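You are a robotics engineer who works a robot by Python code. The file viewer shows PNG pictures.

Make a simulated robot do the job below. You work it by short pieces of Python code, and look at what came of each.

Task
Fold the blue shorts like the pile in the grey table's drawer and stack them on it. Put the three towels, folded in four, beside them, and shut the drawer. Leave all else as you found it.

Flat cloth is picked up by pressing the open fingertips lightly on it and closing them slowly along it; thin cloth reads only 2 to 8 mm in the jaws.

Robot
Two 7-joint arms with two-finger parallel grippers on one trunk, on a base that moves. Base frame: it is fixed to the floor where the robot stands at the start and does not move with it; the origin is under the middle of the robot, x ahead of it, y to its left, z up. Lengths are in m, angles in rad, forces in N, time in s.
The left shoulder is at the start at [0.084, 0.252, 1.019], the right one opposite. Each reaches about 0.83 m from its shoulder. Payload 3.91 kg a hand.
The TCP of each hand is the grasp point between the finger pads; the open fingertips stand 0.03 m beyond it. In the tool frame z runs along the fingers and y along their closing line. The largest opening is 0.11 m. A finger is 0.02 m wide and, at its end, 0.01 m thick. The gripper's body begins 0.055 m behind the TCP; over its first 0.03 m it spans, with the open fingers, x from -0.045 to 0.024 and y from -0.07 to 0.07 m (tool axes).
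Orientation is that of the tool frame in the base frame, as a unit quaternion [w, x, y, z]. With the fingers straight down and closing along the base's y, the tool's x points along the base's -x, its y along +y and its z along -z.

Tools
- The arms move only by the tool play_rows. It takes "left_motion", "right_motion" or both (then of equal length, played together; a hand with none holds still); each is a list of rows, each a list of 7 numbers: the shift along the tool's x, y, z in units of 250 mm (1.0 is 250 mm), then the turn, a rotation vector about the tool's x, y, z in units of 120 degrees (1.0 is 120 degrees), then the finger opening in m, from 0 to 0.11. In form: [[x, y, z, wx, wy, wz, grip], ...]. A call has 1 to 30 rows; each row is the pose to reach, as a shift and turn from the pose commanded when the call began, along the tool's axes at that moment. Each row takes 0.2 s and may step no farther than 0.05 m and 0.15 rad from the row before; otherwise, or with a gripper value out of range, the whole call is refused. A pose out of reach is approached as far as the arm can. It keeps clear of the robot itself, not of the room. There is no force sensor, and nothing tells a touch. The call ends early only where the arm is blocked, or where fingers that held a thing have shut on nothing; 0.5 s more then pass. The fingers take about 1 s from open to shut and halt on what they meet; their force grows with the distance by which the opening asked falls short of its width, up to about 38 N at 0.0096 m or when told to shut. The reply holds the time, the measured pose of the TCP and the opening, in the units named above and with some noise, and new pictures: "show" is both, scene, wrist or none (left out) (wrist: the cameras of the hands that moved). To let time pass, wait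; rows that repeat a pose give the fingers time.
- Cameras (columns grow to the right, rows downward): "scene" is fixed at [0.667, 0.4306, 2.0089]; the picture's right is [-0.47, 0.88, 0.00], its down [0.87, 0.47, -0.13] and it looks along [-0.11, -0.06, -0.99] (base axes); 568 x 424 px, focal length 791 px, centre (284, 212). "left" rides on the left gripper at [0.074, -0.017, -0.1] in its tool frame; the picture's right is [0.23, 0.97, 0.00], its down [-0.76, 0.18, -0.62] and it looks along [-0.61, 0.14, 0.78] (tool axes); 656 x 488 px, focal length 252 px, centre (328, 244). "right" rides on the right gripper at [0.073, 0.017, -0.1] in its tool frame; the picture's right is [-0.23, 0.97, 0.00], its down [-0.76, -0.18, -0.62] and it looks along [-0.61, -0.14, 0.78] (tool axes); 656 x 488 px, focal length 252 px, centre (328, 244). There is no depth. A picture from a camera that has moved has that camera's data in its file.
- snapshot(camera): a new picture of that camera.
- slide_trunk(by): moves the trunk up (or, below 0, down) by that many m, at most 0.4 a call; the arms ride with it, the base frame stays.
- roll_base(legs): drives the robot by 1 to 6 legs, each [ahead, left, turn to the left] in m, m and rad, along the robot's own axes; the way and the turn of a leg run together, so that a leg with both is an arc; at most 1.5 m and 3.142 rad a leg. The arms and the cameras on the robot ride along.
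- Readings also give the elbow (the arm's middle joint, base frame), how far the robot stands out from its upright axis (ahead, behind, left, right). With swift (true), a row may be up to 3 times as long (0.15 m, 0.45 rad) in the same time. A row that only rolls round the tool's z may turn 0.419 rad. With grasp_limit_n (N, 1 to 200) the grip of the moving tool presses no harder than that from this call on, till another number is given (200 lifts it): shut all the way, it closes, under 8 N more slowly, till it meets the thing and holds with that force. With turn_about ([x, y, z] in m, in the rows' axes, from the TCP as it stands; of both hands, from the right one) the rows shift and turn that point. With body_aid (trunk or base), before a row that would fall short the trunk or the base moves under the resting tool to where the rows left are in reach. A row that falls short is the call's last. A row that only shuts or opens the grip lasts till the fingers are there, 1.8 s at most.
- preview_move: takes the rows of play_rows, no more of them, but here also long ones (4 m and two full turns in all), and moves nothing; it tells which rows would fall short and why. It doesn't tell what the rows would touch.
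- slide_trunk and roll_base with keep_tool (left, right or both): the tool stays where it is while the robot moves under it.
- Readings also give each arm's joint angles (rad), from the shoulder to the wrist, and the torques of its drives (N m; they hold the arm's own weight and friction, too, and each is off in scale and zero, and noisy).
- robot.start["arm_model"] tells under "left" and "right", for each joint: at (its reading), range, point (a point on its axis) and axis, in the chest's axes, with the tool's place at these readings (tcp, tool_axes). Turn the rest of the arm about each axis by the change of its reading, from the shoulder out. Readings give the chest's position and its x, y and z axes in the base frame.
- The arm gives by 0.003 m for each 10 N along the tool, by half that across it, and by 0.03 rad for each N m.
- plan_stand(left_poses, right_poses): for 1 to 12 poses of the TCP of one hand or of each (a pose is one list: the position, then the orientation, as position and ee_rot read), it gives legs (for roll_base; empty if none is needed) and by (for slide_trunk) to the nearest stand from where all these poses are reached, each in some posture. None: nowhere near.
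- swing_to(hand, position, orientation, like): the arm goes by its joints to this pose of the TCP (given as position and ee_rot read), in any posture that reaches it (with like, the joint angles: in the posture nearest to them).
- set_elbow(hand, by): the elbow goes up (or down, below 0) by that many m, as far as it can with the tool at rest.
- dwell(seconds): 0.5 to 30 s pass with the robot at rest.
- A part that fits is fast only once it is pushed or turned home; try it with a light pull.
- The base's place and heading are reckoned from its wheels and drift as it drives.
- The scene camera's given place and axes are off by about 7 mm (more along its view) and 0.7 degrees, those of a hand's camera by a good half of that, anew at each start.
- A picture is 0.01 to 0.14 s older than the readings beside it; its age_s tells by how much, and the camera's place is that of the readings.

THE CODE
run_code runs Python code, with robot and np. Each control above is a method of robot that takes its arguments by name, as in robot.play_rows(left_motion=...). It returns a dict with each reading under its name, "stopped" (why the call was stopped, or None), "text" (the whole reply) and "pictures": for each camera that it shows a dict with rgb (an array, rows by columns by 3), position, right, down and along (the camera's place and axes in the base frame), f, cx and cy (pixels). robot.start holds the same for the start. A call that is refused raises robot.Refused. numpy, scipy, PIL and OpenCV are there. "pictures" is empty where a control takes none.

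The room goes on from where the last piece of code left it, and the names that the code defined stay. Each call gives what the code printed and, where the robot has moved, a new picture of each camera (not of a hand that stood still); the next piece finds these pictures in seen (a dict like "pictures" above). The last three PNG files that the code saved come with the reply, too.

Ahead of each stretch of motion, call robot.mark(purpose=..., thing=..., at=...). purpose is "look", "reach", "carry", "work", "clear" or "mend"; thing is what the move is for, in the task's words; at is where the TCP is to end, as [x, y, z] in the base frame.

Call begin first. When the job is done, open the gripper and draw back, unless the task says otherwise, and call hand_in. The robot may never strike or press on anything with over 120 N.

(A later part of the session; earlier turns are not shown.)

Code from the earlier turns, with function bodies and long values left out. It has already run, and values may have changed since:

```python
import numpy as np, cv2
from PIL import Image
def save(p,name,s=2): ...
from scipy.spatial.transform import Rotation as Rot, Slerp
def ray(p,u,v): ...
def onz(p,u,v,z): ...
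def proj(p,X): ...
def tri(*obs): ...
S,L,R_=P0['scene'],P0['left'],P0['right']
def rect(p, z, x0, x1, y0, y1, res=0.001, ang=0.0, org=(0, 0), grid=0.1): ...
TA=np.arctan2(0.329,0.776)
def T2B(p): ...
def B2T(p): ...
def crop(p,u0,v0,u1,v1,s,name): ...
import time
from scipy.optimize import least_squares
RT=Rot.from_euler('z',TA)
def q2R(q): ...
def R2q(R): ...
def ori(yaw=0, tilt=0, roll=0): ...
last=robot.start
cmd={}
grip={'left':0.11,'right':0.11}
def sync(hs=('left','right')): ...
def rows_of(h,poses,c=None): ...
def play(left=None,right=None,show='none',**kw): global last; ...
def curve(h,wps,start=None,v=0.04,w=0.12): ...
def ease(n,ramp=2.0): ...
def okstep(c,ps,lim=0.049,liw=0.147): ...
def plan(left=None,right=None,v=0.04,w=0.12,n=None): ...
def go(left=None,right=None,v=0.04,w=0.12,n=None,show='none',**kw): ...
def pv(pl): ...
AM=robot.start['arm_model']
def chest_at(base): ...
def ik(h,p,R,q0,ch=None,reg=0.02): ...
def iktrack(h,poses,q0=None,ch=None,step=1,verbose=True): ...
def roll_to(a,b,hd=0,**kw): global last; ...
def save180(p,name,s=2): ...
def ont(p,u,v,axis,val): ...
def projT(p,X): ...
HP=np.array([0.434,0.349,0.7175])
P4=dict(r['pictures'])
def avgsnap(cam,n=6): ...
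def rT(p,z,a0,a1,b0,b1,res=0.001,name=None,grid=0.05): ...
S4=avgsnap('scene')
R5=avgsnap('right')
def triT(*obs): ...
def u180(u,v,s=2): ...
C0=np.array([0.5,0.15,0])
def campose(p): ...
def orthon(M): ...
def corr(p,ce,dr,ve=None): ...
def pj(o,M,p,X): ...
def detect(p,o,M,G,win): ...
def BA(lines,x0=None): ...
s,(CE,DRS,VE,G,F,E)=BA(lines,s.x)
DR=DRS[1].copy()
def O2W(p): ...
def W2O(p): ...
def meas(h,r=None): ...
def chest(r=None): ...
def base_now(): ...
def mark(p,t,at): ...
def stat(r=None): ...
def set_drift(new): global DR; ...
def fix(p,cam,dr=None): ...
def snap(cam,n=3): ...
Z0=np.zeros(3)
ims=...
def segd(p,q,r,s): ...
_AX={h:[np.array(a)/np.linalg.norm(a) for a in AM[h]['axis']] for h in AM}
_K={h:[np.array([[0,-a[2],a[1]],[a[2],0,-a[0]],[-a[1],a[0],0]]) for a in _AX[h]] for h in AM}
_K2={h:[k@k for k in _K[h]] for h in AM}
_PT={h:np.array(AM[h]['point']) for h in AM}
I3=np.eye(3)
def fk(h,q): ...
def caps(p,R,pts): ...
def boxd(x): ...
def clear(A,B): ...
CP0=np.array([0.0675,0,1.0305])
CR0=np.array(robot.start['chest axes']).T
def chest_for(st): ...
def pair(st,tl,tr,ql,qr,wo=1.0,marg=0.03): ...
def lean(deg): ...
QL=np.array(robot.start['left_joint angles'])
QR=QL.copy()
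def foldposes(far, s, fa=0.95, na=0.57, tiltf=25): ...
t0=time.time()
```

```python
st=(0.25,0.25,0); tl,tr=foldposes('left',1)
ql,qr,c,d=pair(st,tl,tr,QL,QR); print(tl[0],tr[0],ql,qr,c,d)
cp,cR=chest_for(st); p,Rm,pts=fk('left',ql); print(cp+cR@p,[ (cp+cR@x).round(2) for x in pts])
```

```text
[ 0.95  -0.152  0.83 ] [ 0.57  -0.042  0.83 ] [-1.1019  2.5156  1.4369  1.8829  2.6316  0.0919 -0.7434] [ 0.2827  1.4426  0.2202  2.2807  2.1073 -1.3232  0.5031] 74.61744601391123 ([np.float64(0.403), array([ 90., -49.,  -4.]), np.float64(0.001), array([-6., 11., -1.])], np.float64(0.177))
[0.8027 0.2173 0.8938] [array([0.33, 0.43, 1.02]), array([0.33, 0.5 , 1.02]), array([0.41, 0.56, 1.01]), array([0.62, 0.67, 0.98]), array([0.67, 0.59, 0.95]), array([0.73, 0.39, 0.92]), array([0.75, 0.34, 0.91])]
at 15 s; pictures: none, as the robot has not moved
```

```python
QN=np.array([2.1,0.4,-1.2,1.4,-1.6,1.4,-1.0])
for far,sts in (('left',[(0.2,0.15,-25),(0.22,0.1,-15),(0.22,0.0,-15),(0.25,0.1,0),(0.25,0.0,0),(0.25,-0.1,0),(0.2,-0.05,-20),(0.25,0.25,0)]),('right',[(0.2,0.15,25),(0.22,0.25,15),(0.25,0.3,5),(0.25,0.25,0),(0.25,0.05,0),(0.2,0.3,25),(0.22,0.4,15)])):
    for st in sts:
        ql,qr=QN,QN; out=[]
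        for s_ in (0,0.5,1):
            ql,qr,c,d=pair((st[0],st[1],np.radians(st[2])),*foldposes(far,s_),ql,qr); out.append('%.2f %s'%(c,d))
        print(far,st,' | '.join(out).replace('array','').replace('np.float64','').replace('(','').replace(')','').replace('.,',','))
```

```text
left (0.2, 0.15, -25) 0.35 [0.0, [-0, -0, -0.], 0.006, [-46,  -8,   0.]], 0.033 | 0.00 [0.0, [ 0, -0,  0.], 0.0, [-0, -0,  0.]], 0.057 | 0.25 [0.005, [ 27, -29,  -0.], 0.0, [0, 0, 0.]], 0.056
left (0.22, 0.1, -15) 0.29 [0.0, [-0, -0, -0.], 0.006, [-42,  -1,  -0.]], 0.039 | 0.00 [0.0, [ 0, -0,  0.], 0.0, [-0, -0,  0.]], 0.043 | 0.24 [0.005, [ 27, -28,  -0.], 0.0, [0, 0, 0.]], 0.056
left (0.22, 0.0, -15) 1.75 [0.0, [-0, -0, -0.], 0.035, [-88,  -3,  -2.]], 0.117 | 0.00 [0.0, [ 0, -0,  0.], 0.0, [ 0,  1, -0.]], 0.029 | 0.04 [0.002, [ 10, -11,  -0.], 0.0, [-1, -1,  0.]], 0.029
left (0.25, 0.1, 0) 0.03 [0.0, [-0, -0, -0.], 0.001, [-13,   2,   0.]], 0.042 | 0.00 [0.0, [ 0, -0,  0.], 0.0, [ 0,  0, -0.]], 0.032 | 0.81 [0.015, [ 50, -45,  -0.], 0.001, [-1,  9,  0.]], 0.09
left (0.25, 0.0, 0) 0.34 [0.0, [-0, -0, -0.], 0.006, [-45,   6,  -0.]], 0.07 | 0.00 [0.0, [ 0, -0,  0.], 0.0, [-0,  0, -0.]], 0.032 | 0.21 [0.004, [ 26, -26,  -0.], 0.0, [1, 3, 0.]], 0.05
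left (0.25, -0.1, 0) 2.29 [0.001, [-8, -6, -7.], 0.051, [-85,   9,  -1.]], 0.104 | 0.00 [0.0, [ 2, -3,  0.], 0.0, [-3,  2, -0.]], 0.028 | 0.03 [0.001, [ 8, -9,  0.], 0.0, [-1, -1, -0.]], 0.029
left (0.2, -0.05, -20) 6.60 [0.0, [-7, -1, -6.], 0.107, [-96, -12,   8.]], 0.091 | 0.08 [0.0, [ 0, -0,  0.], 0.003, [-22,  -3,  -0.]], 0.03 | 0.00 [0.001, [ 3, -4,  0.], 0.0, [-1, -0,  0.]], 0.029
left (0.25, 0.25, 0) 0.00 [0.0, [-0, -0, -0.], 0.0, [-0,  0,  0.]], 0.03 | 0.04 [0.002, [ 10, -12,  -0.], 0.0, [ 0, -0,  0.]], 0.032 | 7.52 [0.117, [ 75, -54,   1.], 0.001, [3, 7, 5.]], 0.121
right (0.2, 0.15, 25) 0.05 [0.0, [-0, -0, -0.], 0.002, [-13, -11,   0.]], 0.039 | 0.00 [0.0, [ 4, -1,  0.], 0.0, [0, 0, 0.]], 0.036 | 1.05 [0.011, [ 80, -12,  -0.], 0.0, [ 1, -1,  1.]], 0.028
right (0.22, 0.25, 15) 0.01 [0.0, [ 1, -1, -0.], 0.001, [-4, -3,  0.]], 0.029 | 0.04 [0.002, [15,  1, -0.], 0.0, [0, 0, 0.]], 0.027 | 1.55 [0.018, [96, -7,  0.], 0.0, [ 5, -2,  4.]], 0.057
right (0.25, 0.3, 5) 0.00 [0.0, [ 1, -1, -0.], 0.0, [-3, -3,  0.]], 0.029 | 0.03 [0.002, [12,  5, -0.], 0.0, [0, 0, 0.]], 0.025 | 1.43 [0.016, [92,  8,  0.], 0.0, [ 6, -4,  5.]], 0.072
right (0.25, 0.25, 0) 0.11 [0.0, [-0,  0, -0.], 0.004, [-21, -15,   0.]], 0.03 | 0.00 [0.0, [ 0, -0,  0.], 0.0, [0, 0, 0.]], 0.032 | 0.63 [0.007, [62, 10,  0.], 0.0, [ 2, -1,  2.]], 0.064
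right (0.25, 0.05, 0) 6.55 [0.002, [11, 20,  1.], 0.114, [-60, -26,   1.]], 0.118 | 0.00 [0.0, [0, 0, 0.], 0.0, [-0, -0,  0.]], 0.032 | 0.00 [0.0, [4, 1, 0.], 0.0, [0, 0, 0.]], 0.042
right (0.2, 0.3, 25) 0.00 [0.0, [ 0, -0, -0.], 0.0, [-0, -0,  0.]], 0.055 | 0.40 [0.006, [49, -4, -0.], 0.0, [0, 0, 0.]], 0.024 | 5.68 [0.085, [119, -38,  -2.], 0.001, [15, -8, 10.]], 0.066
right (0.22, 0.4, 15) 0.00 [0.0, [ 0, -0, -0.], 0.0, [-0, -0,  0.]], 0.03 | 0.67 [0.01, [64, -1, -0.], 0.0, [0, 0, 0.]], 0.029 | 10.44 [0.133, [125, -14,  -3.], 0.002, [ 19, -15,  14.]], 0.089
at 15 s; pictures: none, as the robot has not moved
```

```python
HPw=O2W(HP); OHw=cmd['left'][1]; print(HPw)
mark('work','drawer',HPw)
r=go(left=[(HPw+[0.002,0,0],None)],v=0.028); stat()
mark('clear','drawer handle',(0.25,0.52,0.97))
pl=plan(left=[((0.365,0.357,0.735),None,0.045),((0.29,0.45,0.85),ori(0,35,-40),0.05),((0.25,0.52,0.97),ori(0,12,0),0.05)],right=[((0.165,0.19,0.97),ori(10,0,0),0.05)],w=0.135)
pl['left']=[(cmd['left'][0],OHw,0.036)]+[(p,R,max(g,0.036)) for p,R,g in pl['left']]; pl['right']=[(*cmd['right'],0.11)]+pl['right']
q=pv(pl)
if 'every' in q['text']: r=play(**pl); stat()
```

```text
[0.4381 0.3583 0.7175]
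t 17.7 stopped: None
  left [0.4377 0.3591 0.7171] cmd [0.4401 0.3583 0.7175] z [ 0.93  0.01 -0.37] w 0.0096 q [-0.949, 2.491, 0.778, 1.89, -0.127, -1.162, 0.66] elb [0.18 0.57 1.  ]
  right [0.2426 0.3079 0.9506] cmd [0.2445 0.308  0.95  ] z [ 0.39  0.17 -0.91] w 0.1099 q [2.286, -0.216, -1.347, 1.606, -1.89, 1.686, -1.787] elb [ 0.22 -0.02  1.06]
  base [-0.1788  0.1289] 0.0 chest [-0.11    0.1289  1.0301] out [0.65, 0.32, 0.52, 0.32]
19 rows: every row is in reach
t 22.8 stopped: None
  left [0.2496 0.52   0.9704] cmd [0.25 0.52 0.97] z [ 0.21  0.   -0.98] w 0.0492 q [-0.148, 1.754, 1.14, 2.14, 1.749, -1.655, 0.731] elb [-0.03  0.7   1.07]
  right [0.1647 0.1894 0.9702] cmd [0.165 0.19  0.97 ] z [ 0.  0. -1.] w 0.0507 q [2.412, 0.042, -1.337, 1.871, -1.272, 1.723, -1.433] elb [ 0.23 -0.11  1.1 ]
  base [-0.1788  0.1289] 0.0 chest [-0.1098  0.1287  1.0305] out [0.48, 0.32, 0.64, 0.31]
at 23 s; pictures: scene, right, left
```

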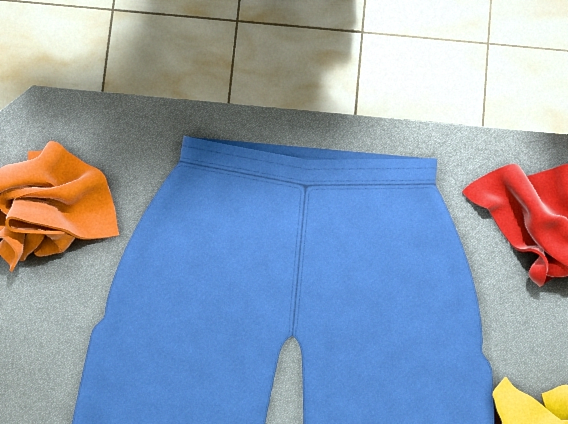

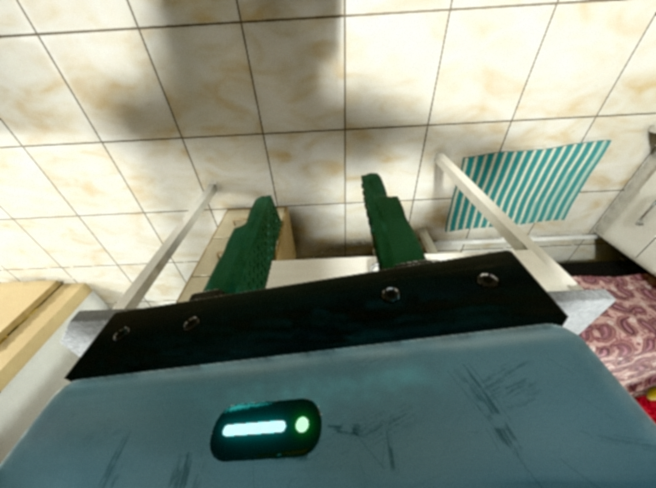

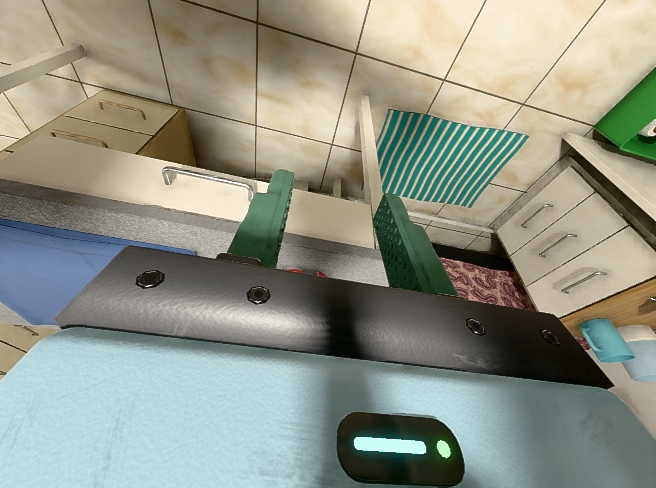

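```python
P6={k:seen[k] for k in seen}
def fmt(c,d): return ('%.2f %s'%(c,d)).replace('array','').replace('np.float64','').replace('(','').replace(')','').replace('.,',',')
for st in [(0.24,0.27,-10),(0.24,0.22,0),(0.22,0.25,-5),(0.24,0.3,-5)]:
    ql,qr,c,d=pair((st[0],st[1],np.radians(st[2])),(np.array([0.965,0.45,0.825]),ori(0,20,0)),(np.array([0.555,0.33,0.825]),ori(0,0,0)),QN,QN); print('start',st,fmt(c,d),ql.round(2),qr.round(2))
for st in [(0.24,-0.06,-10),(0.24,-0.12,0),(0.22,-0.1,-5),(0.24,-0.1,-10),(0.24,-0.12,-5)]:
    ql,qr,c,d=pair((st[0],st[1],np.radians(st[2])),(np.array([0.96,-0.15,0.835]),lean(30)*ori(0,25,0)),(np.array([0.555,-0.04,0.835]),lean(45)*ori(0,0,0)),QN,QN); print('end',st,fmt(c,d),ql.round(2),qr.round(2))
ST1=(0.24,0.27,np.radians(-8))
def rel2(st_from,st_to,p,R):
    # pose p,R as held at st_from -> where it is when the robot stands at st_to
    Rz=Rot.from_euler('z',st_to[2]-st_from[2]); return Rz.apply(np.array(p)-np.r_[st_from[0],st_from[1],0])+np.r_[st_to[0],st_to[1],0],Rz*R
pr,Rr=rel2(ST1,base_now(),(0.82,0.47,1.0),ori(0,20,0)); print(pr)
q,ep,er,el=ik('left',pr,Rr,np.array([1.9,0.7,-1.0,1.6,-1.6,1.4,-1.0])); print(q,ep,er,el)
cp,cR=chest(); q0=np.array(last['left_joint angles'])
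for q1 in (q,q+np.array([0,0,0,0,np.pi,-2*q[5],np.pi])):
    print(q1,[ (cp+cR@fk('left',q0+(q1-q0)*t)[0]).round(2) for t in np.linspace(0,1,7)])
```

```text
start (0.24, 0.27, -10) 0.01 [0.0, [-0, -0, -0.], 0.001, [-1,  5,  0.]], 0.028 [ 2.11  0.72 -1.51  1.36 -1.88  1.34 -2.3 ] [ 2.09 -0.13 -1.53  1.85 -1.56  1.61 -1.34]
start (0.24, 0.22, 0) 0.00 [0.0, [-0, -0, -0.], 0.0, [-0,  1,  0.]], 0.03 [ 2.12  0.49 -1.51  1.1  -1.84  1.29 -2.5 ] [ 2.11 -0.11 -1.54  1.86 -1.6   1.62 -1.17]
start (0.22, 0.25, -5) 0.00 [0.0, [-0, -0, -0.], 0.0, [-0,  0,  0.]], 0.037 [ 2.12  0.54 -1.51  1.11 -1.85  1.3  -2.46] [ 2.12 -0.1  -1.54  1.84 -1.61  1.62 -1.28]
start (0.24, 0.3, -5) 0.00 [0.0, [-0, -0, -0.], 0.0, [-0,  2,  0.]], 0.029 [ 2.13  0.49 -1.53  1.2  -1.87  1.33 -2.32] [ 2.1   0.04 -1.53  2.03 -1.59  1.62 -1.23]
end (0.24, -0.06, -10) 0.01 [0.001, [ 3, -4, -0.], 0.0, [0, 0, 0.]], 0.039 [ 2.15 -0.33 -1.78  0.35 -2.06  1.47 -2.37] [ 1.79  0.4  -1.41  2.3  -1.91  1.03 -1.47]
end (0.24, -0.12, 0) 0.01 [0.001, [ 6, -7, -0.], 0.0, [-0, -0,  0.]], 0.03 [ 2.12 -0.35 -1.64  0.46 -2.23  1.4  -2.42] [ 1.79  0.38 -1.42  2.33 -2.09  1.07 -1.22]
end (0.22, -0.1, -5) 0.02 [0.001, [ 6, -8, -0.], 0.0, [-1, -0,  0.]], 0.029 [ 2.21 -0.35 -2.07  0.37 -1.77  1.29 -2.41] [ 1.81  0.38 -1.42  2.25 -1.98  1.   -1.38]
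end (0.24, -0.1, -10) 0.00 [0.0, [ 0, -0, -0.], 0.0, [0, 0, 0.]], 0.046 [ 2.15 -0.19 -1.71  0.54 -2.12  1.59 -2.34] [ 1.82  0.27 -1.44  2.22 -1.96  1.02 -1.39]
end (0.24, -0.12, -5) 0.00 [0.0, [ 1, -2, -0.], 0.0, [-0, -0,  0.]], 0.03 [ 2.19 -0.31 -1.93  0.42 -1.9   1.46 -2.39] [ 1.81  0.3  -1.44  2.26 -2.04  1.04 -1.29]
[0.3675 0.408  1.    ]
[ 2.2183  0.8818 -1.1269  1.8734 -1.7262  1.8599 -2.0857] 1.2190224779303947e-05 0.00011101082346223076 [0.1378 0.6207 1.0418]
[ 2.2183  0.8818 -1.1269  1.8734 -1.7262  1.8599 -2.0857] [array([0.25, 0.52, 0.97]), array([0.36, 0.59, 1.05]), array([0.38, 0.6 , 1.15]), array([0.36, 0.51, 1.19]), array([0.33, 0.38, 1.13]), array([0.33, 0.34, 1.02]), array([0.37, 0.41, 1.  ])]
[ 2.2183  0.8818 -1.1269  1.8734  1.4154 -1.8599  1.0559] [array([0.25, 0.52, 0.97]), array([0.24, 0.57, 0.96]), array([0.24, 0.59, 0.94]), array([0.27, 0.57, 0.92]), array([0.31, 0.52, 0.92]), array([0.34, 0.46, 0.95]), array([0.37, 0.41, 1.  ])]
at 23 s; pictures: none, as the robot has not moved
```

```python
def swing(h,p,R,like=None):
    global last
    kw={} if like is None else dict(like=[float(x) for x in like])
    last=robot.swing_to(hand=h,position=[float(x) for x in T2B(W2O(p))],orientation=R2q(RT*Rot.from_euler('z',-DR[2])*R),**kw); sync([h]); return last
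ST1=(0.235,0.25,np.radians(-6))
pr,Rr=rel2(ST1,base_now(),(0.83,0.47,1.0),ori(0,20,0))
mark('reach','blue shorts',(0.83,0.47,1.0))
swing('left',pr,Rr,[2.2,0.85,-1.13,1.8,1.42,-1.85,1.05]); stat()
if not last['stopped']: r=roll_to(ST1[0],ST1[1],-6)
S7,L7,R7=snap('scene'),snap('left'),snap('right')
rT(L7,0.80,0.6,1.15,0.0,0.85,0.0008,'a.png'); rT(R7,0.80,0.4,0.9,-0.1,0.7,0.0008,'b.png'); rT(S7,0.80,0.4,1.0,-0.3,0.6,0.0008,'c.png')
```

```text
t 28.5 stopped: None
  left [0.39   0.4109 1.0002] cmd [0.39   0.4109 1.0002] z [ 0.34  0.03 -0.94] w 0.0492 q [2.215, 0.853, -1.131, 1.785, 1.389, -1.836, 0.965] elb [0.14 0.61 1.04]
  right [0.1648 0.1894 0.97  ] cmd [0.165 0.19  0.97 ] z [ 0.  0. -1.] w 0.0507 q [2.409, 0.04, -1.335, 1.871, -1.276, 1.726, -1.431] elb [ 0.23 -0.11  1.1 ]
  base [-0.1788  0.1289] 0.0 chest [-0.1097  0.1287  1.0305] out [0.59, 0.32, 0.56, 0.31]
t 31.5 stopped: None
  left [0.839  0.4709 0.9998] cmd [0.839  0.4709 0.9998] z [ 0.34 -0.   -0.94] w 0.0492 q [2.215, 0.852, -1.129, 1.785, 1.391, -1.836, 0.965] elb [0.62 0.7  1.04]
  right [0.5921 0.2753 0.9698] cmd [0.5921 0.2753 0.9698] z [ 0.  0. -1.] w 0.0507 q [2.409, 0.038, -1.335, 1.871, -1.276, 1.726, -1.429] elb [ 0.63 -0.03  1.1 ]
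  base [0.2452 0.2513] -5.9 chest [0.313  0.2431 1.0304] out [0.59, 0.32, 0.56, 0.31]
at 31 s; pictures: scene, right, left, a.png, b.png, c.png
```

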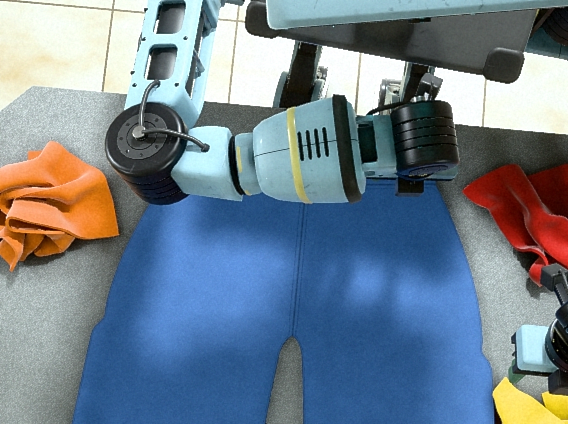

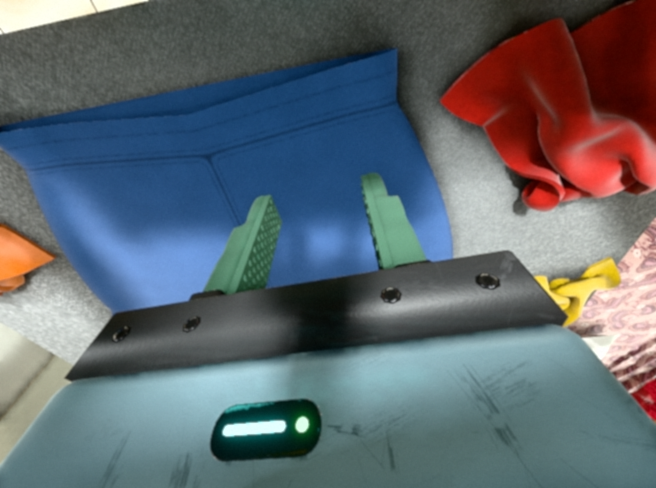

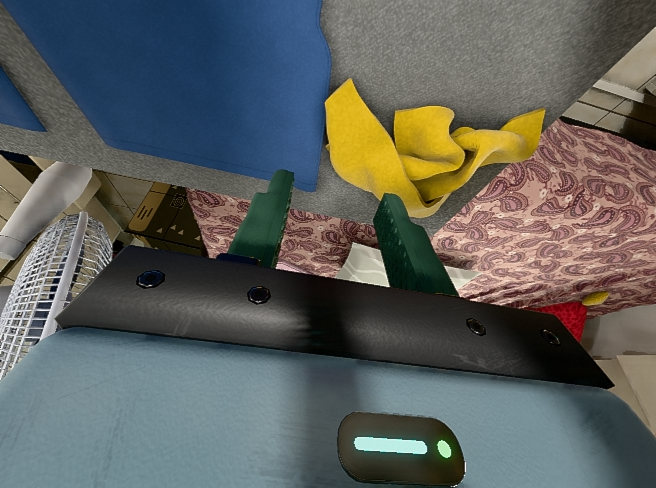

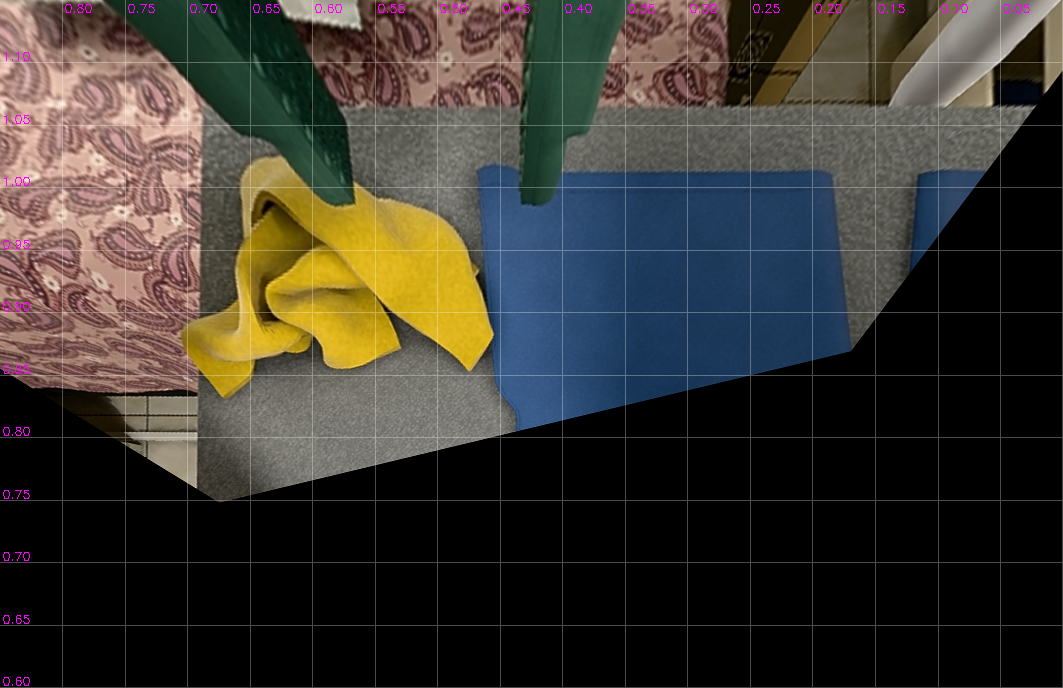

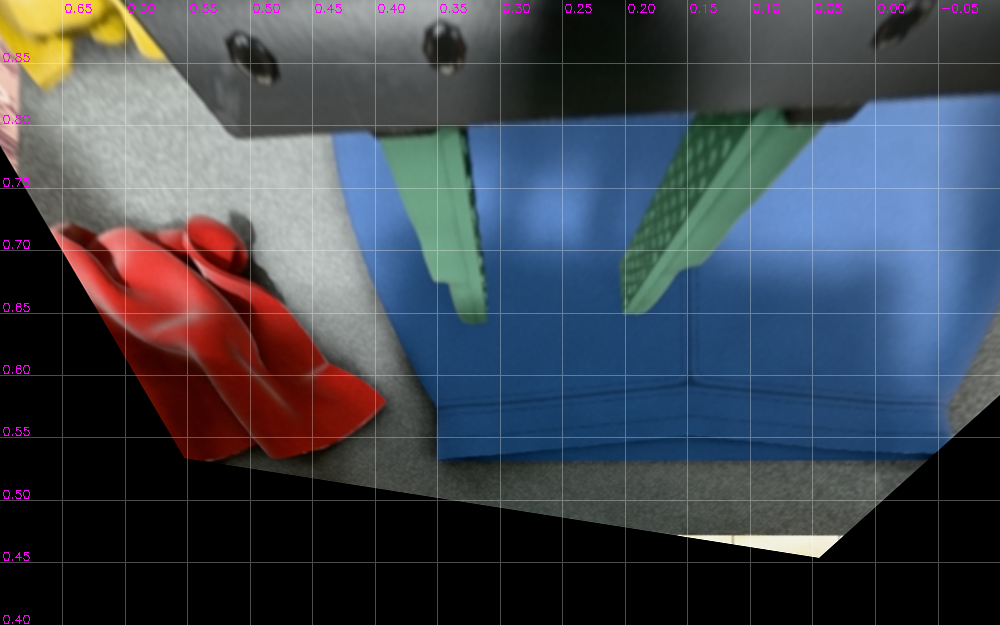

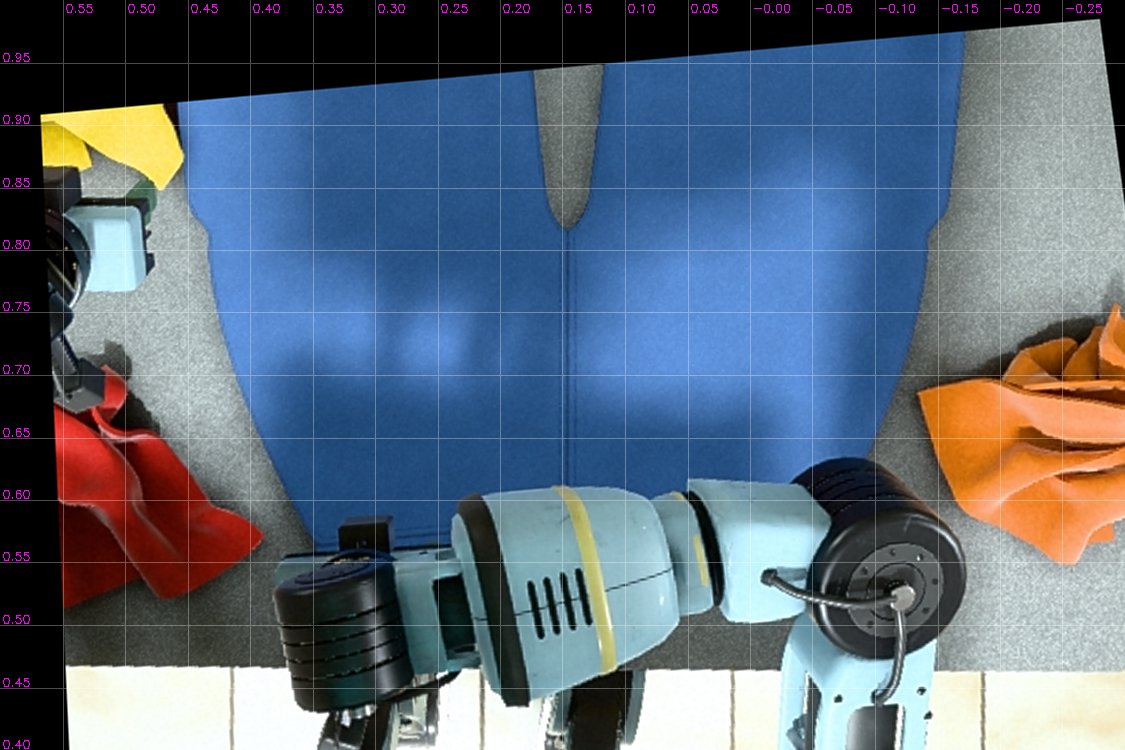

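```python
set_drift(DR-np.array([0.0055,0.002,0]))
print('fan',triT((fix(L7['raw'],'left'),35,300),(fix(P4['left'],'left',DRS[1]),470,205)), 'pole',ont(L7,50,190,0,1.3))
ZT=0.794
def tcp(tip,R):
    # TCP such that the fingertips' lowest edge is at tip
    M=R.as_matrix(); return np.array(tip,float)-0.03*M[:,2]+np.array([0,0,0.008*abs(M[2,0])])
def tipof(h):
    p,R=meas(h); M=R.as_matrix(); return p+0.03*M[:,2]-np.array([0,0,0.008*abs(M[2,0])])
def dev(hs=('left','right')):
    for h in hs:
        p,R=meas(h); print(h,'tip',tipof(h),'dev mm',((p-cmd[h][0])*1000).round(1),'rot',(R*cmd[h][1].inv()).as_rotvec().round(3),'w',last[h+'_gripper_width'],'tq',last[h+'_joint torques'])
OF=ori(0,20,0); ON=ori(0,0,0)
pf=tcp((0.975,0.440,0.796),OF); pn=tcp((0.552,0.325,0.796),ON)
pl=plan(left=[(pf+[-0.018,0,0.05],OF),(pf+[0,0,0.012],OF)],right=[(pn+[0,0,0.05],ON),(pn+[0,0,0.012],ON)],v=0.035)
for h,p,R in (('left',pf,OF),('right',pn,ON)): pl[h]+=[(p+[0,0,z],R,0.05) for z in (0.006,0.002,0)]
q=pv(pl); dev()
mark('reach','blue shorts',pf)
if 'every' in q['text']: r=play(**pl); stat(); dev()
```

```text
fan (array([1.1315, 0.1141, 0.99  ]), [0.0158, 0.0158]) pole [ 1.3    -0.1226  0.6977]
11 rows: right hand would fall short: row 2, 3, 4, 5, 6, 7, 8, 9, 10, 11 (row 2: the arm would meet the robot's body; short by 0.011 m and 0.0 rad; another posture of the arm reaches the last pose; with body_aid the robot looks for a place from which the rows are in reach)
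left tip [0.8437 0.4688 0.9689] dev mm [0. 0. 0.] rot [-0. -0.  0.] w 0.0492 tq [16.57, -0.63, 6.78, -1.66, -0.19, 0.03, 0.12]
right tip [0.5867 0.2734 0.9398] dev mm [0. 0. 0.] rot [ 0.  0. -0.] w 0.0507 tq [13.21, 2.16, 8.42, -2.24, -0.08, -0.09, -0.12]
at 31 s; pictures: scene
```

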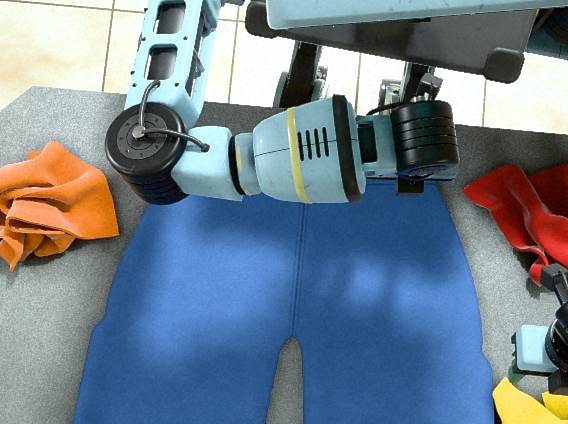

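```python
for tl in (-8,-14,-20):
    ON=ori(0,tl,0); pn=tcp((0.555,0.325,0.796),ON)
    print(tl); pv(plan(left=[(pf+[-0.018,0,0.05],OF),(pf,OF)],right=[(pn+[0.01,0,0.05],ON),(pn,ON)],v=0.035))
L4f=fix(P4['left'],'left',DRS[1]); L7f=fix(L7['raw'],'left')
for a in (1.1,1.2,1.3,1.4):
    print(a,'P4',[ont(L4f,u,v,0,a)[1:].round(2) for u,v in [(475,183),(506,203),(470,218)]],'L7',[ont(L7f,u,v,0,a)[1:].round(2) for u,v in [(112,258),(85,213),(0,380),(40,330)]])
crop(P4['left'],430,150,550,270,6,'a.png'); crop(L7,0,140,200,420,4,'b.png')
```

```text
-8
8 rows: every row is in reach
-14
8 rows: every row is in reach
-20
8 rows: every row is in reach
1.1 P4 [array([0.19, 0.97]), array([0.16, 1.09]), array([0.07, 1.02])] L7 [array([0.21, 0.92]), array([0.14, 0.85]), array([0.17, 1.07]), array([0.18, 1.02])]
1.2 P4 [array([0.17, 0.99]), array([0.14, 1.13]), array([0.03, 1.05])] L7 [array([0.14, 0.88]), array([0.05, 0.8 ]), array([0.1 , 1.07]), array([0.11, 1.01])]
1.3 P4 [array([0.14, 1.01]), array([0.11, 1.17]), array([-0.01,  1.08])] L7 [array([0.07, 0.84]), array([-0.03,  0.74]), array([0.03, 1.08]), array([0.03, 0.99])]
1.4 P4 [array([0.12, 1.04]), array([0.08, 1.2 ]), array([-0.04,  1.11])] L7 [array([0.01, 0.8 ]), array([-0.12,  0.68]), array([-0.05,  1.08]), array([-0.04,  0.98])]
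at 31 s; pictures: scene, a.png, b.png
```

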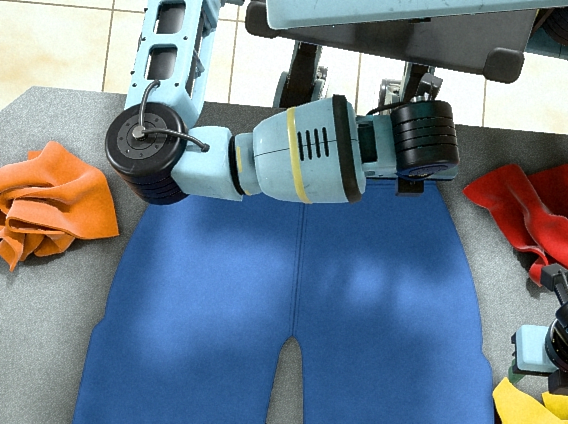

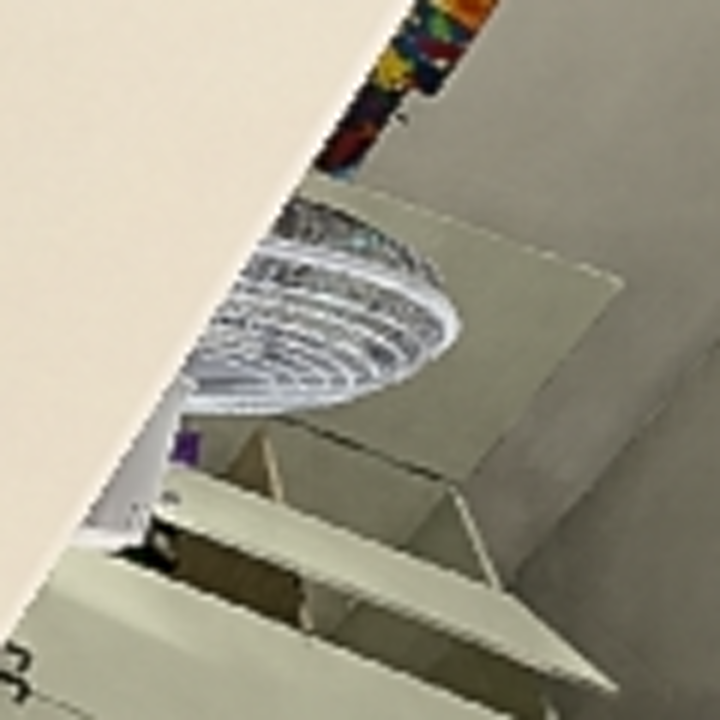

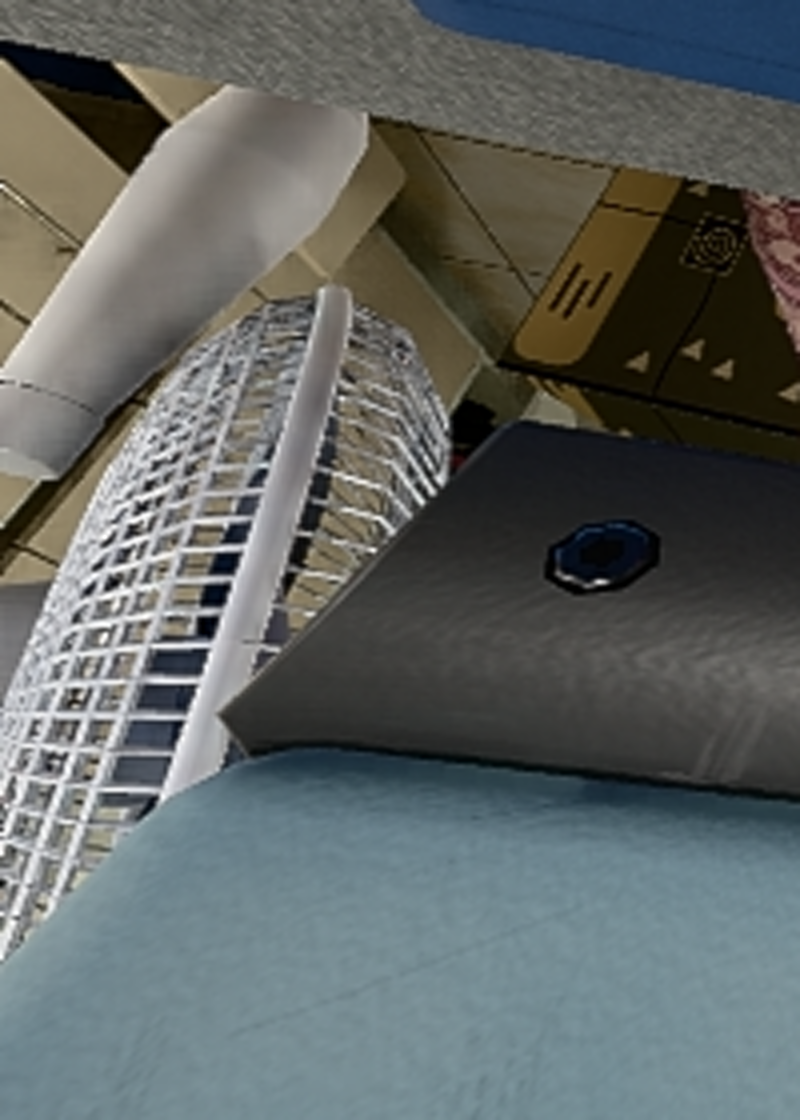

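```python
ON=ori(0,-10,0); pn=tcp((0.552,0.325,0.796),ON)
pl=plan(left=[(pf+[-0.018,0,0.05],OF),(pf+[0,0,0.012],OF)],right=[(pn+[0.008,0,0.05],ON),(pn+[0,0,0.012],ON)],v=0.035)
for h,p,R in (('left',pf,OF),('right',pn,ON)): pl[h]+=[(p+[0,0,z],R,0.05) for z in (0.006,0.002,0)]
q=pv(pl)
mark('reach','blue shorts',pf)
if 'every' in q['text']: r=play(**pl); stat(); dev()
```

```text
11 rows: every row is in reach
t 34.0 stopped: None
  left [0.9648 0.4401 0.8362] cmd [0.9647 0.44   0.8269] z [ 0.35 -0.01 -0.94] w 0.0488 q [1.993, 0.599, -1.262, 1.265, 1.131, -1.447, 0.735] elb [0.65 0.62 0.98]
  right [0.5563 0.3244 0.8315] cmd [0.5572 0.325  0.8269] z [-0.17 -0.01 -0.99] w 0.0481 q [2.162, -0.11, -1.562, 1.792, -1.412, 1.557, -1.349] elb [0.63 0.02 1.01]
  base [0.24   0.2493] -5.9 chest [0.3061 0.2408 1.0301] out [0.72, 0.32, 0.49, 0.31]
left tip [0.9752 0.4399 0.8053] dev mm [0.  0.1 9.3] rot [-0.008 -0.006  0.003] w 0.0488 tq [12.86, -0.41, 2.53, 0.33, 0.31, -0.25, 0.14]
right tip [0.5512 0.324  0.8006] dev mm [-0.9 -0.6  4.6] rot [-0.01  -0.003  0.004] w 0.0481 tq [10.5, -1.14, 5.33, -0.21, -0.11, -0.8, -0.09]
at 34 s; pictures: scene, right, left
```

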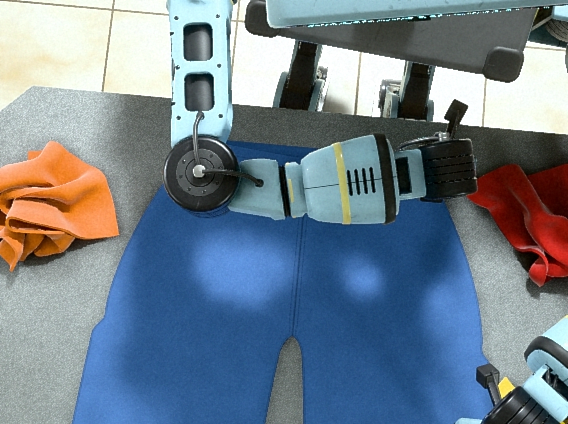

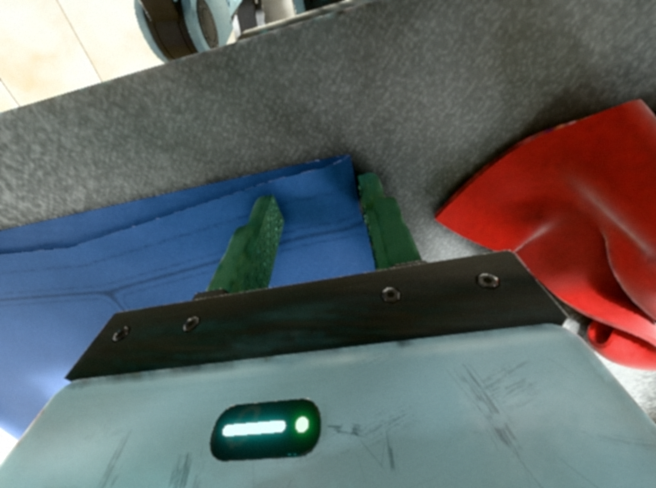

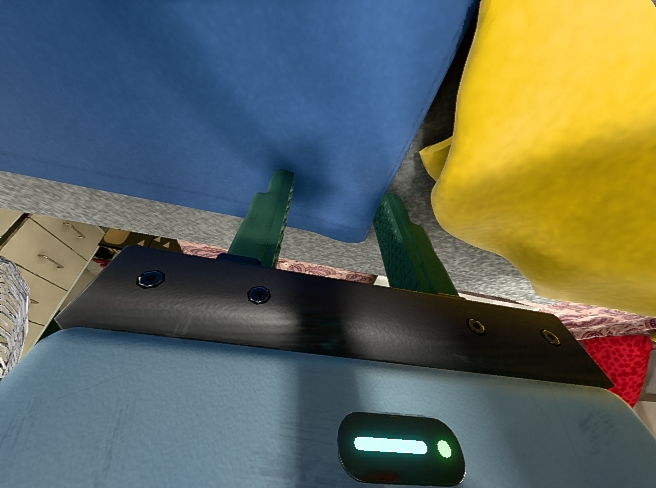

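```python
def pinch_rows(h,shift,g0=None,dz=0.0,step=0.006):
    p,R=cmd[h]; g0=g0 or grip[h]; gs=list(np.arange(g0-step,0.0125,-step)); n=len(gs)+1; out=[]
    for i,g in enumerate(gs+[0.0]):
        out.append((p+np.array(shift)*(i+1)/n+np.array([0,0,dz]),R,g))
    return out+[out[-1]]*2
mark('work','blue shorts',cmd['left'][0]+[0,-0.01,0.005])
r=play(left=pinch_rows('left',(0,-0.01,0),dz=0.005),right=pinch_rows('right',(0,-0.01,0),dz=0.001),show='wrist'); dev()
for h in r['pictures']: save180(r['pictures'][h],h+'.png',1)
```

```text
left tip [0.9746 0.4303 0.8056] dev mm [-0.5  0.4  4.6] rot [-0.002 -0.001 -0.004] w 0.007 tq [17.89, -0.95, 4.74, 0.41, 0.03, -0.05, 0.23]
right tip [0.5516 0.3157 0.8006] dev mm [-0.5  0.8  3.6] rot [ 0.    -0.001  0.002] w 0.0067 tq [10.01, 0.63, 4.7, 0.64, -0.08, -0.07, -0.14]
at 36 s; pictures: scene, right, left, right.png, left.png
```

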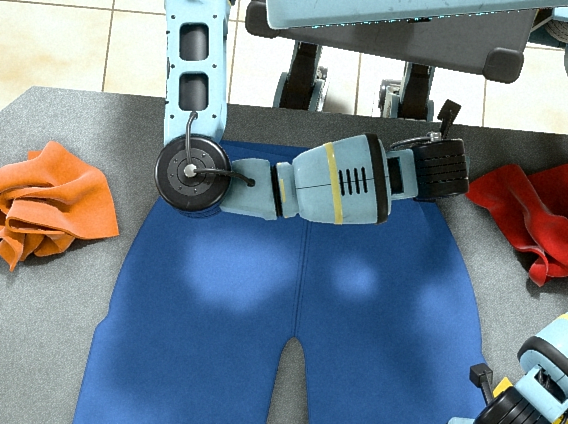

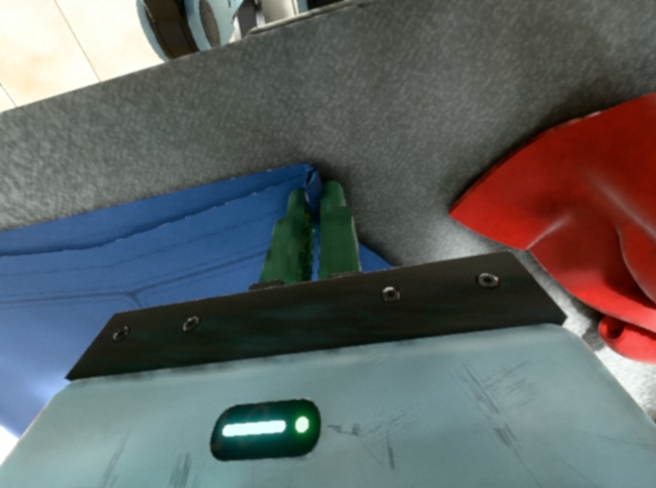

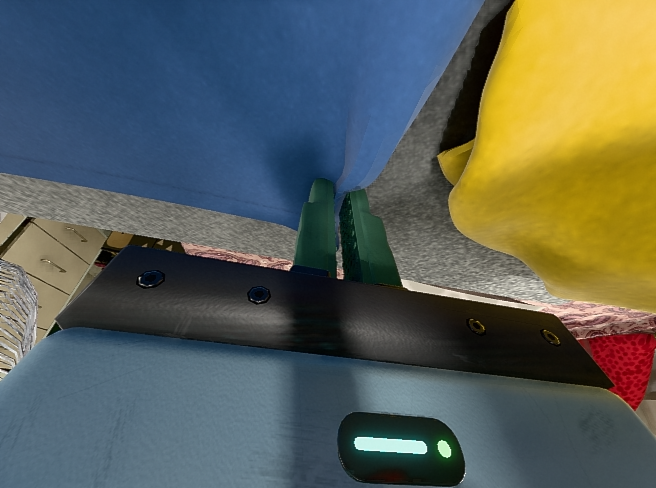

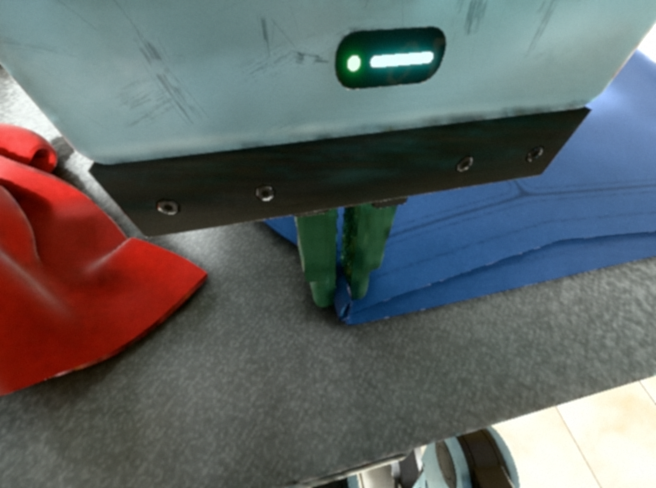

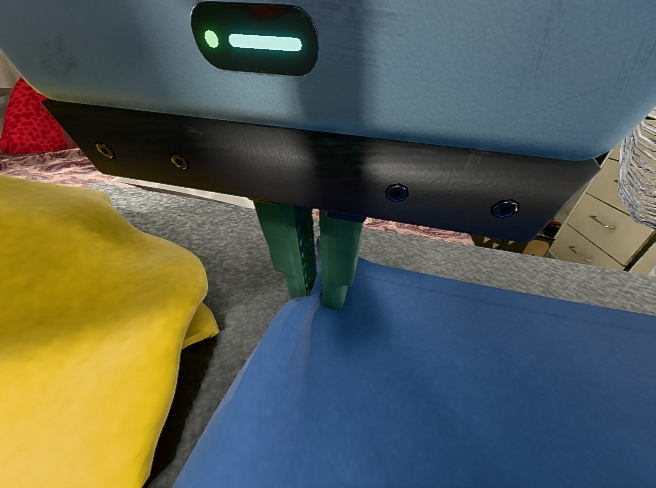

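```python
def ptip(tip,R): return np.array(tip,float)-0.03*R.as_matrix()[:,2]
def tipc(h): p,R=cmd[h]; return p+0.03*R.as_matrix()[:,2]
print(tipc('left'),tipc('right'))
BC=0.154
f1=np.array([0.972,BC+0.200,0.955]); n1=np.array([0.552,BC+0.126,0.888])
th=-2*np.arctan2(f1[1]-n1[1],f1[0]-n1[0]); n2=np.array([n1[0],2*BC-n1[1],n1[2]])
b0=base_now(); Rz=Rot.from_euler('z',th); ST2=np.r_[(Rz.apply(np.r_[b0[:2]-n1[:2],0]))[:2]+n2[:2],b0[2]+th]; print(ST2,np.degrees(ST2[2]))
OF1=Rot.from_euler('z',8,degrees=True)*lean(8)*ori(0,26,0); ON1=Rot.from_euler('z',8,degrees=True)*lean(15)*ori(0,-10,0)
ph1=dict(left=[(ptip((0.975,0.418,0.86),OF),OF),(ptip(f1,OF1),OF1)],right=[(ptip((0.552,0.309,0.834),ON),ON),(ptip(n1,ON1),ON1)])
for le,ti in ((30,25),(25,30),(20,32),(15,36)):
    OF3=lean(le)*ori(0,ti,0); ON3=lean(40)*ori(0,-5,0)
    e={'left':rel2(ST2,b0,ptip((0.975,-0.118,0.822),OF3),OF3),'right':rel2(ST2,b0,ptip((0.552,0.002,0.822),ON3),ON3)}
    print(le,ti); pv(plan(left=ph1['left']+[e['left']],right=ph1['right']+[e['right']]))
```

```text
[0.975  0.43   0.8037] [0.552  0.315  0.7984]
[ 0.2484  0.1059 -0.4522] -25.907497068113827
30 25
11 rows: left hand would fall short: row 9, 10, 11 (row 9: the arm is stretched; short by 0.012 m and 0.017 rad; no clear posture reaches the last pose from here; it does with the base 0.1 m ahead and 0.0 to the left; it does with the tool turned by [-0.087, -0.401, -0.314] rad about the base axes; with body_aid the robot looks for a place from which the rows are in reach)
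25 30
11 rows: left hand would fall short: row 10, 11 (row 10: the arm would meet the robot's body; short by 0.014 m and 0.017 rad; the last pose is in reach with the trunk moved by -0.15 m; with body_aid the robot looks for a place from which the rows are in reach)
20 32
11 rows: every row is in reach
15 36
11 rows: every row is in reach
at 36 s; pictures: scene
```

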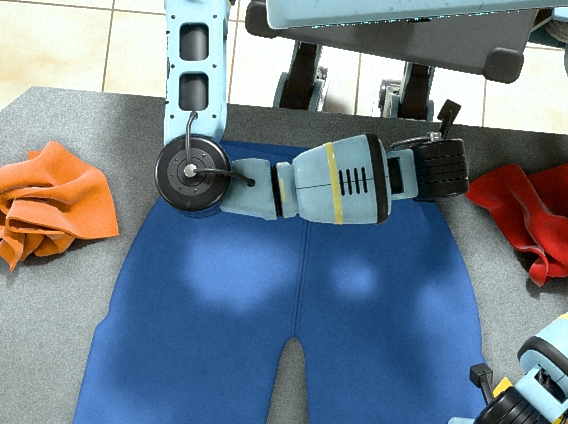

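```python
mark('work','blue shorts',ptip(f1,OF1))
r=go(**ph1,v=0.025,show='both'); dev()
```

```text
left tip [0.9721 0.354  0.9517] dev mm [ 0.  -0.   0.1] rot [-0.001 -0.005  0.001] w 0.0041 tq [22.81, -0.18, 6.17, -0.08, -0.45, 0.16, 0.18]
right tip [0.5518 0.2793 0.887 ] dev mm [-0.2 -0.5  0.4] rot [-0.006 -0.003  0.001] w 0.0056 tq [13.85, 0.06, 8.82, -1.17, 0.25, -0.4, -0.13]
at 39 s; pictures: scene, right, left
```

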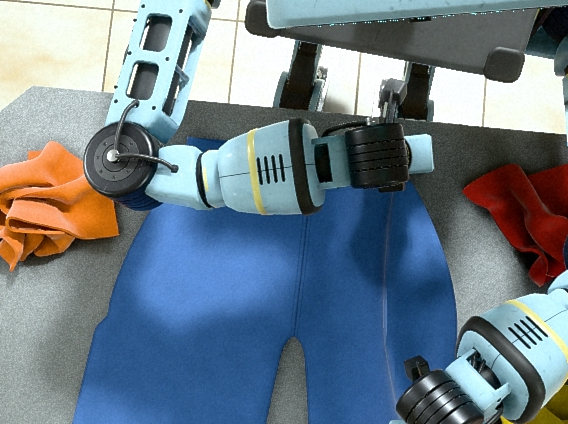

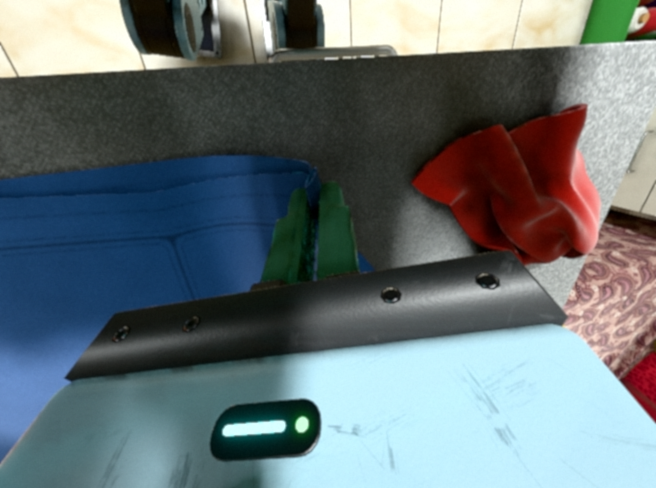

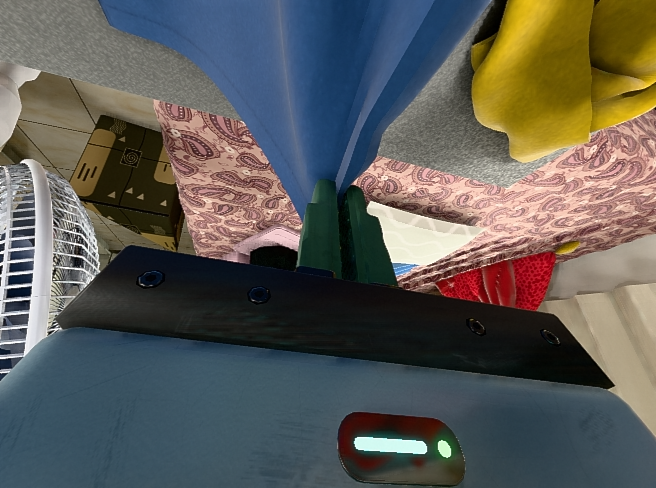

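```python
L8=fix(r['pictures']['left'],'left')
print(triT((L7f,84,214),(L8,33,163)))
# near rim: intersect L8 rays with the surface of L7's rim rays
rim7=[(84,214),(80,235),(73,262),(62,295),(52,318),(44,338)]; rim8=[(33,163),(42,185),(46,220),(45,260),(41,300),(37,335)]
for u,v in rim8:
    best=min(((triT((L7f,*np.array(rim7[i])*(1-t)+np.array(rim7[i+1])*t),(L8,u,v))) for i in range(5) for t in np.linspace(0,1,6)),key=lambda x:x[1][0]); print(best)
```

```text
(array([1.2045, 0.0494, 0.7973]), [0.0007, 0.0007])
(array([1.2045, 0.0494, 0.7973]), [0.0007, 0.0007])
(array([1.1575, 0.101 , 0.8559]), [0.0005, 0.0005])
(array([1.1509, 0.1205, 0.8971]), [0.001, 0.001])
(array([1.145 , 0.137 , 0.9391]), [0.0018, 0.0018])
(array([1.1482, 0.1451, 0.9777]), [0.0011, 0.0011])
(array([1.1335, 0.1602, 1.006 ]), [0.0009, 0.0009])
at 39 s; pictures: none, as the robot has not moved
```

```python
def roll_to(a,b,hd=0,**kw):
    global last
    b0=base_now(); th=np.radians(hd)-b0[2]
    d=Rot.from_euler('z',-(b0[2]+th/2)).apply([a-b0[0],b-b0[1],0])[:2]
    if abs(th)>1e-3: d=d*(th/2)/np.sin(th/2)
    last=robot.roll_base(legs=[[float(d[0]),float(d[1]),float(th)]],**kw); sync(); stat(); return last
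mark('work','blue shorts',(0.96,-0.05,0.98))
r=roll_to(ST2[0],ST2[1],np.degrees(ST2[2])); dev()
S9,L9,R9=snap('scene'),snap('left'),snap('right')
rT(S9,0.80,0.4,1.0,-0.3,0.6,0.0008,'c.png'); rT(R9,0.797,0.4,0.9,-0.3,0.6,0.0008,'b.png'); rT(L9,0.797,0.7,1.15,-0.4,0.5,0.0008,'a.png')
```

```text
t 41.8 stopped: None
  left [ 0.9594 -0.0472  0.9817] cmd [ 0.9594 -0.0472  0.9817] z [ 0.46  0.03 -0.89] w 0.0041 q [2.272, 0.309, -1.311, 1.124, 1.059, -1.737, 0.925] elb [0.76 0.22 1.06]
  right [0.5555 0.0153 0.9167] cmd [0.5555 0.0153 0.9167] z [-0.12  0.29 -0.95] w 0.0056 q [2.175, 0.161, -1.33, 2.021, -1.307, 1.513, -1.527] elb [ 0.5  -0.33  1.03]
  base [0.2443 0.0951] -25.9 chest [0.3082 0.069  1.0323] out [0.73, 0.32, 0.4, 0.35]
left tip [ 0.9731 -0.0462  0.9515] dev mm [0. 0. 0.] rot [0. 0. 0.] w 0.0041 tq [22.58, -0.57, 6.12, 0.5, -0.39, 0.24, 0.13]
right tip [0.552  0.0239 0.8869] dev mm [0. 0. 0.] rot [0. 0. 0.] w 0.0056 tq [14.03, -0.17, 8.49, -0.76, 0.17, -0.25, -0.08]
at 42 s; pictures: scene, right, left, c.png, b.png, a.png
```

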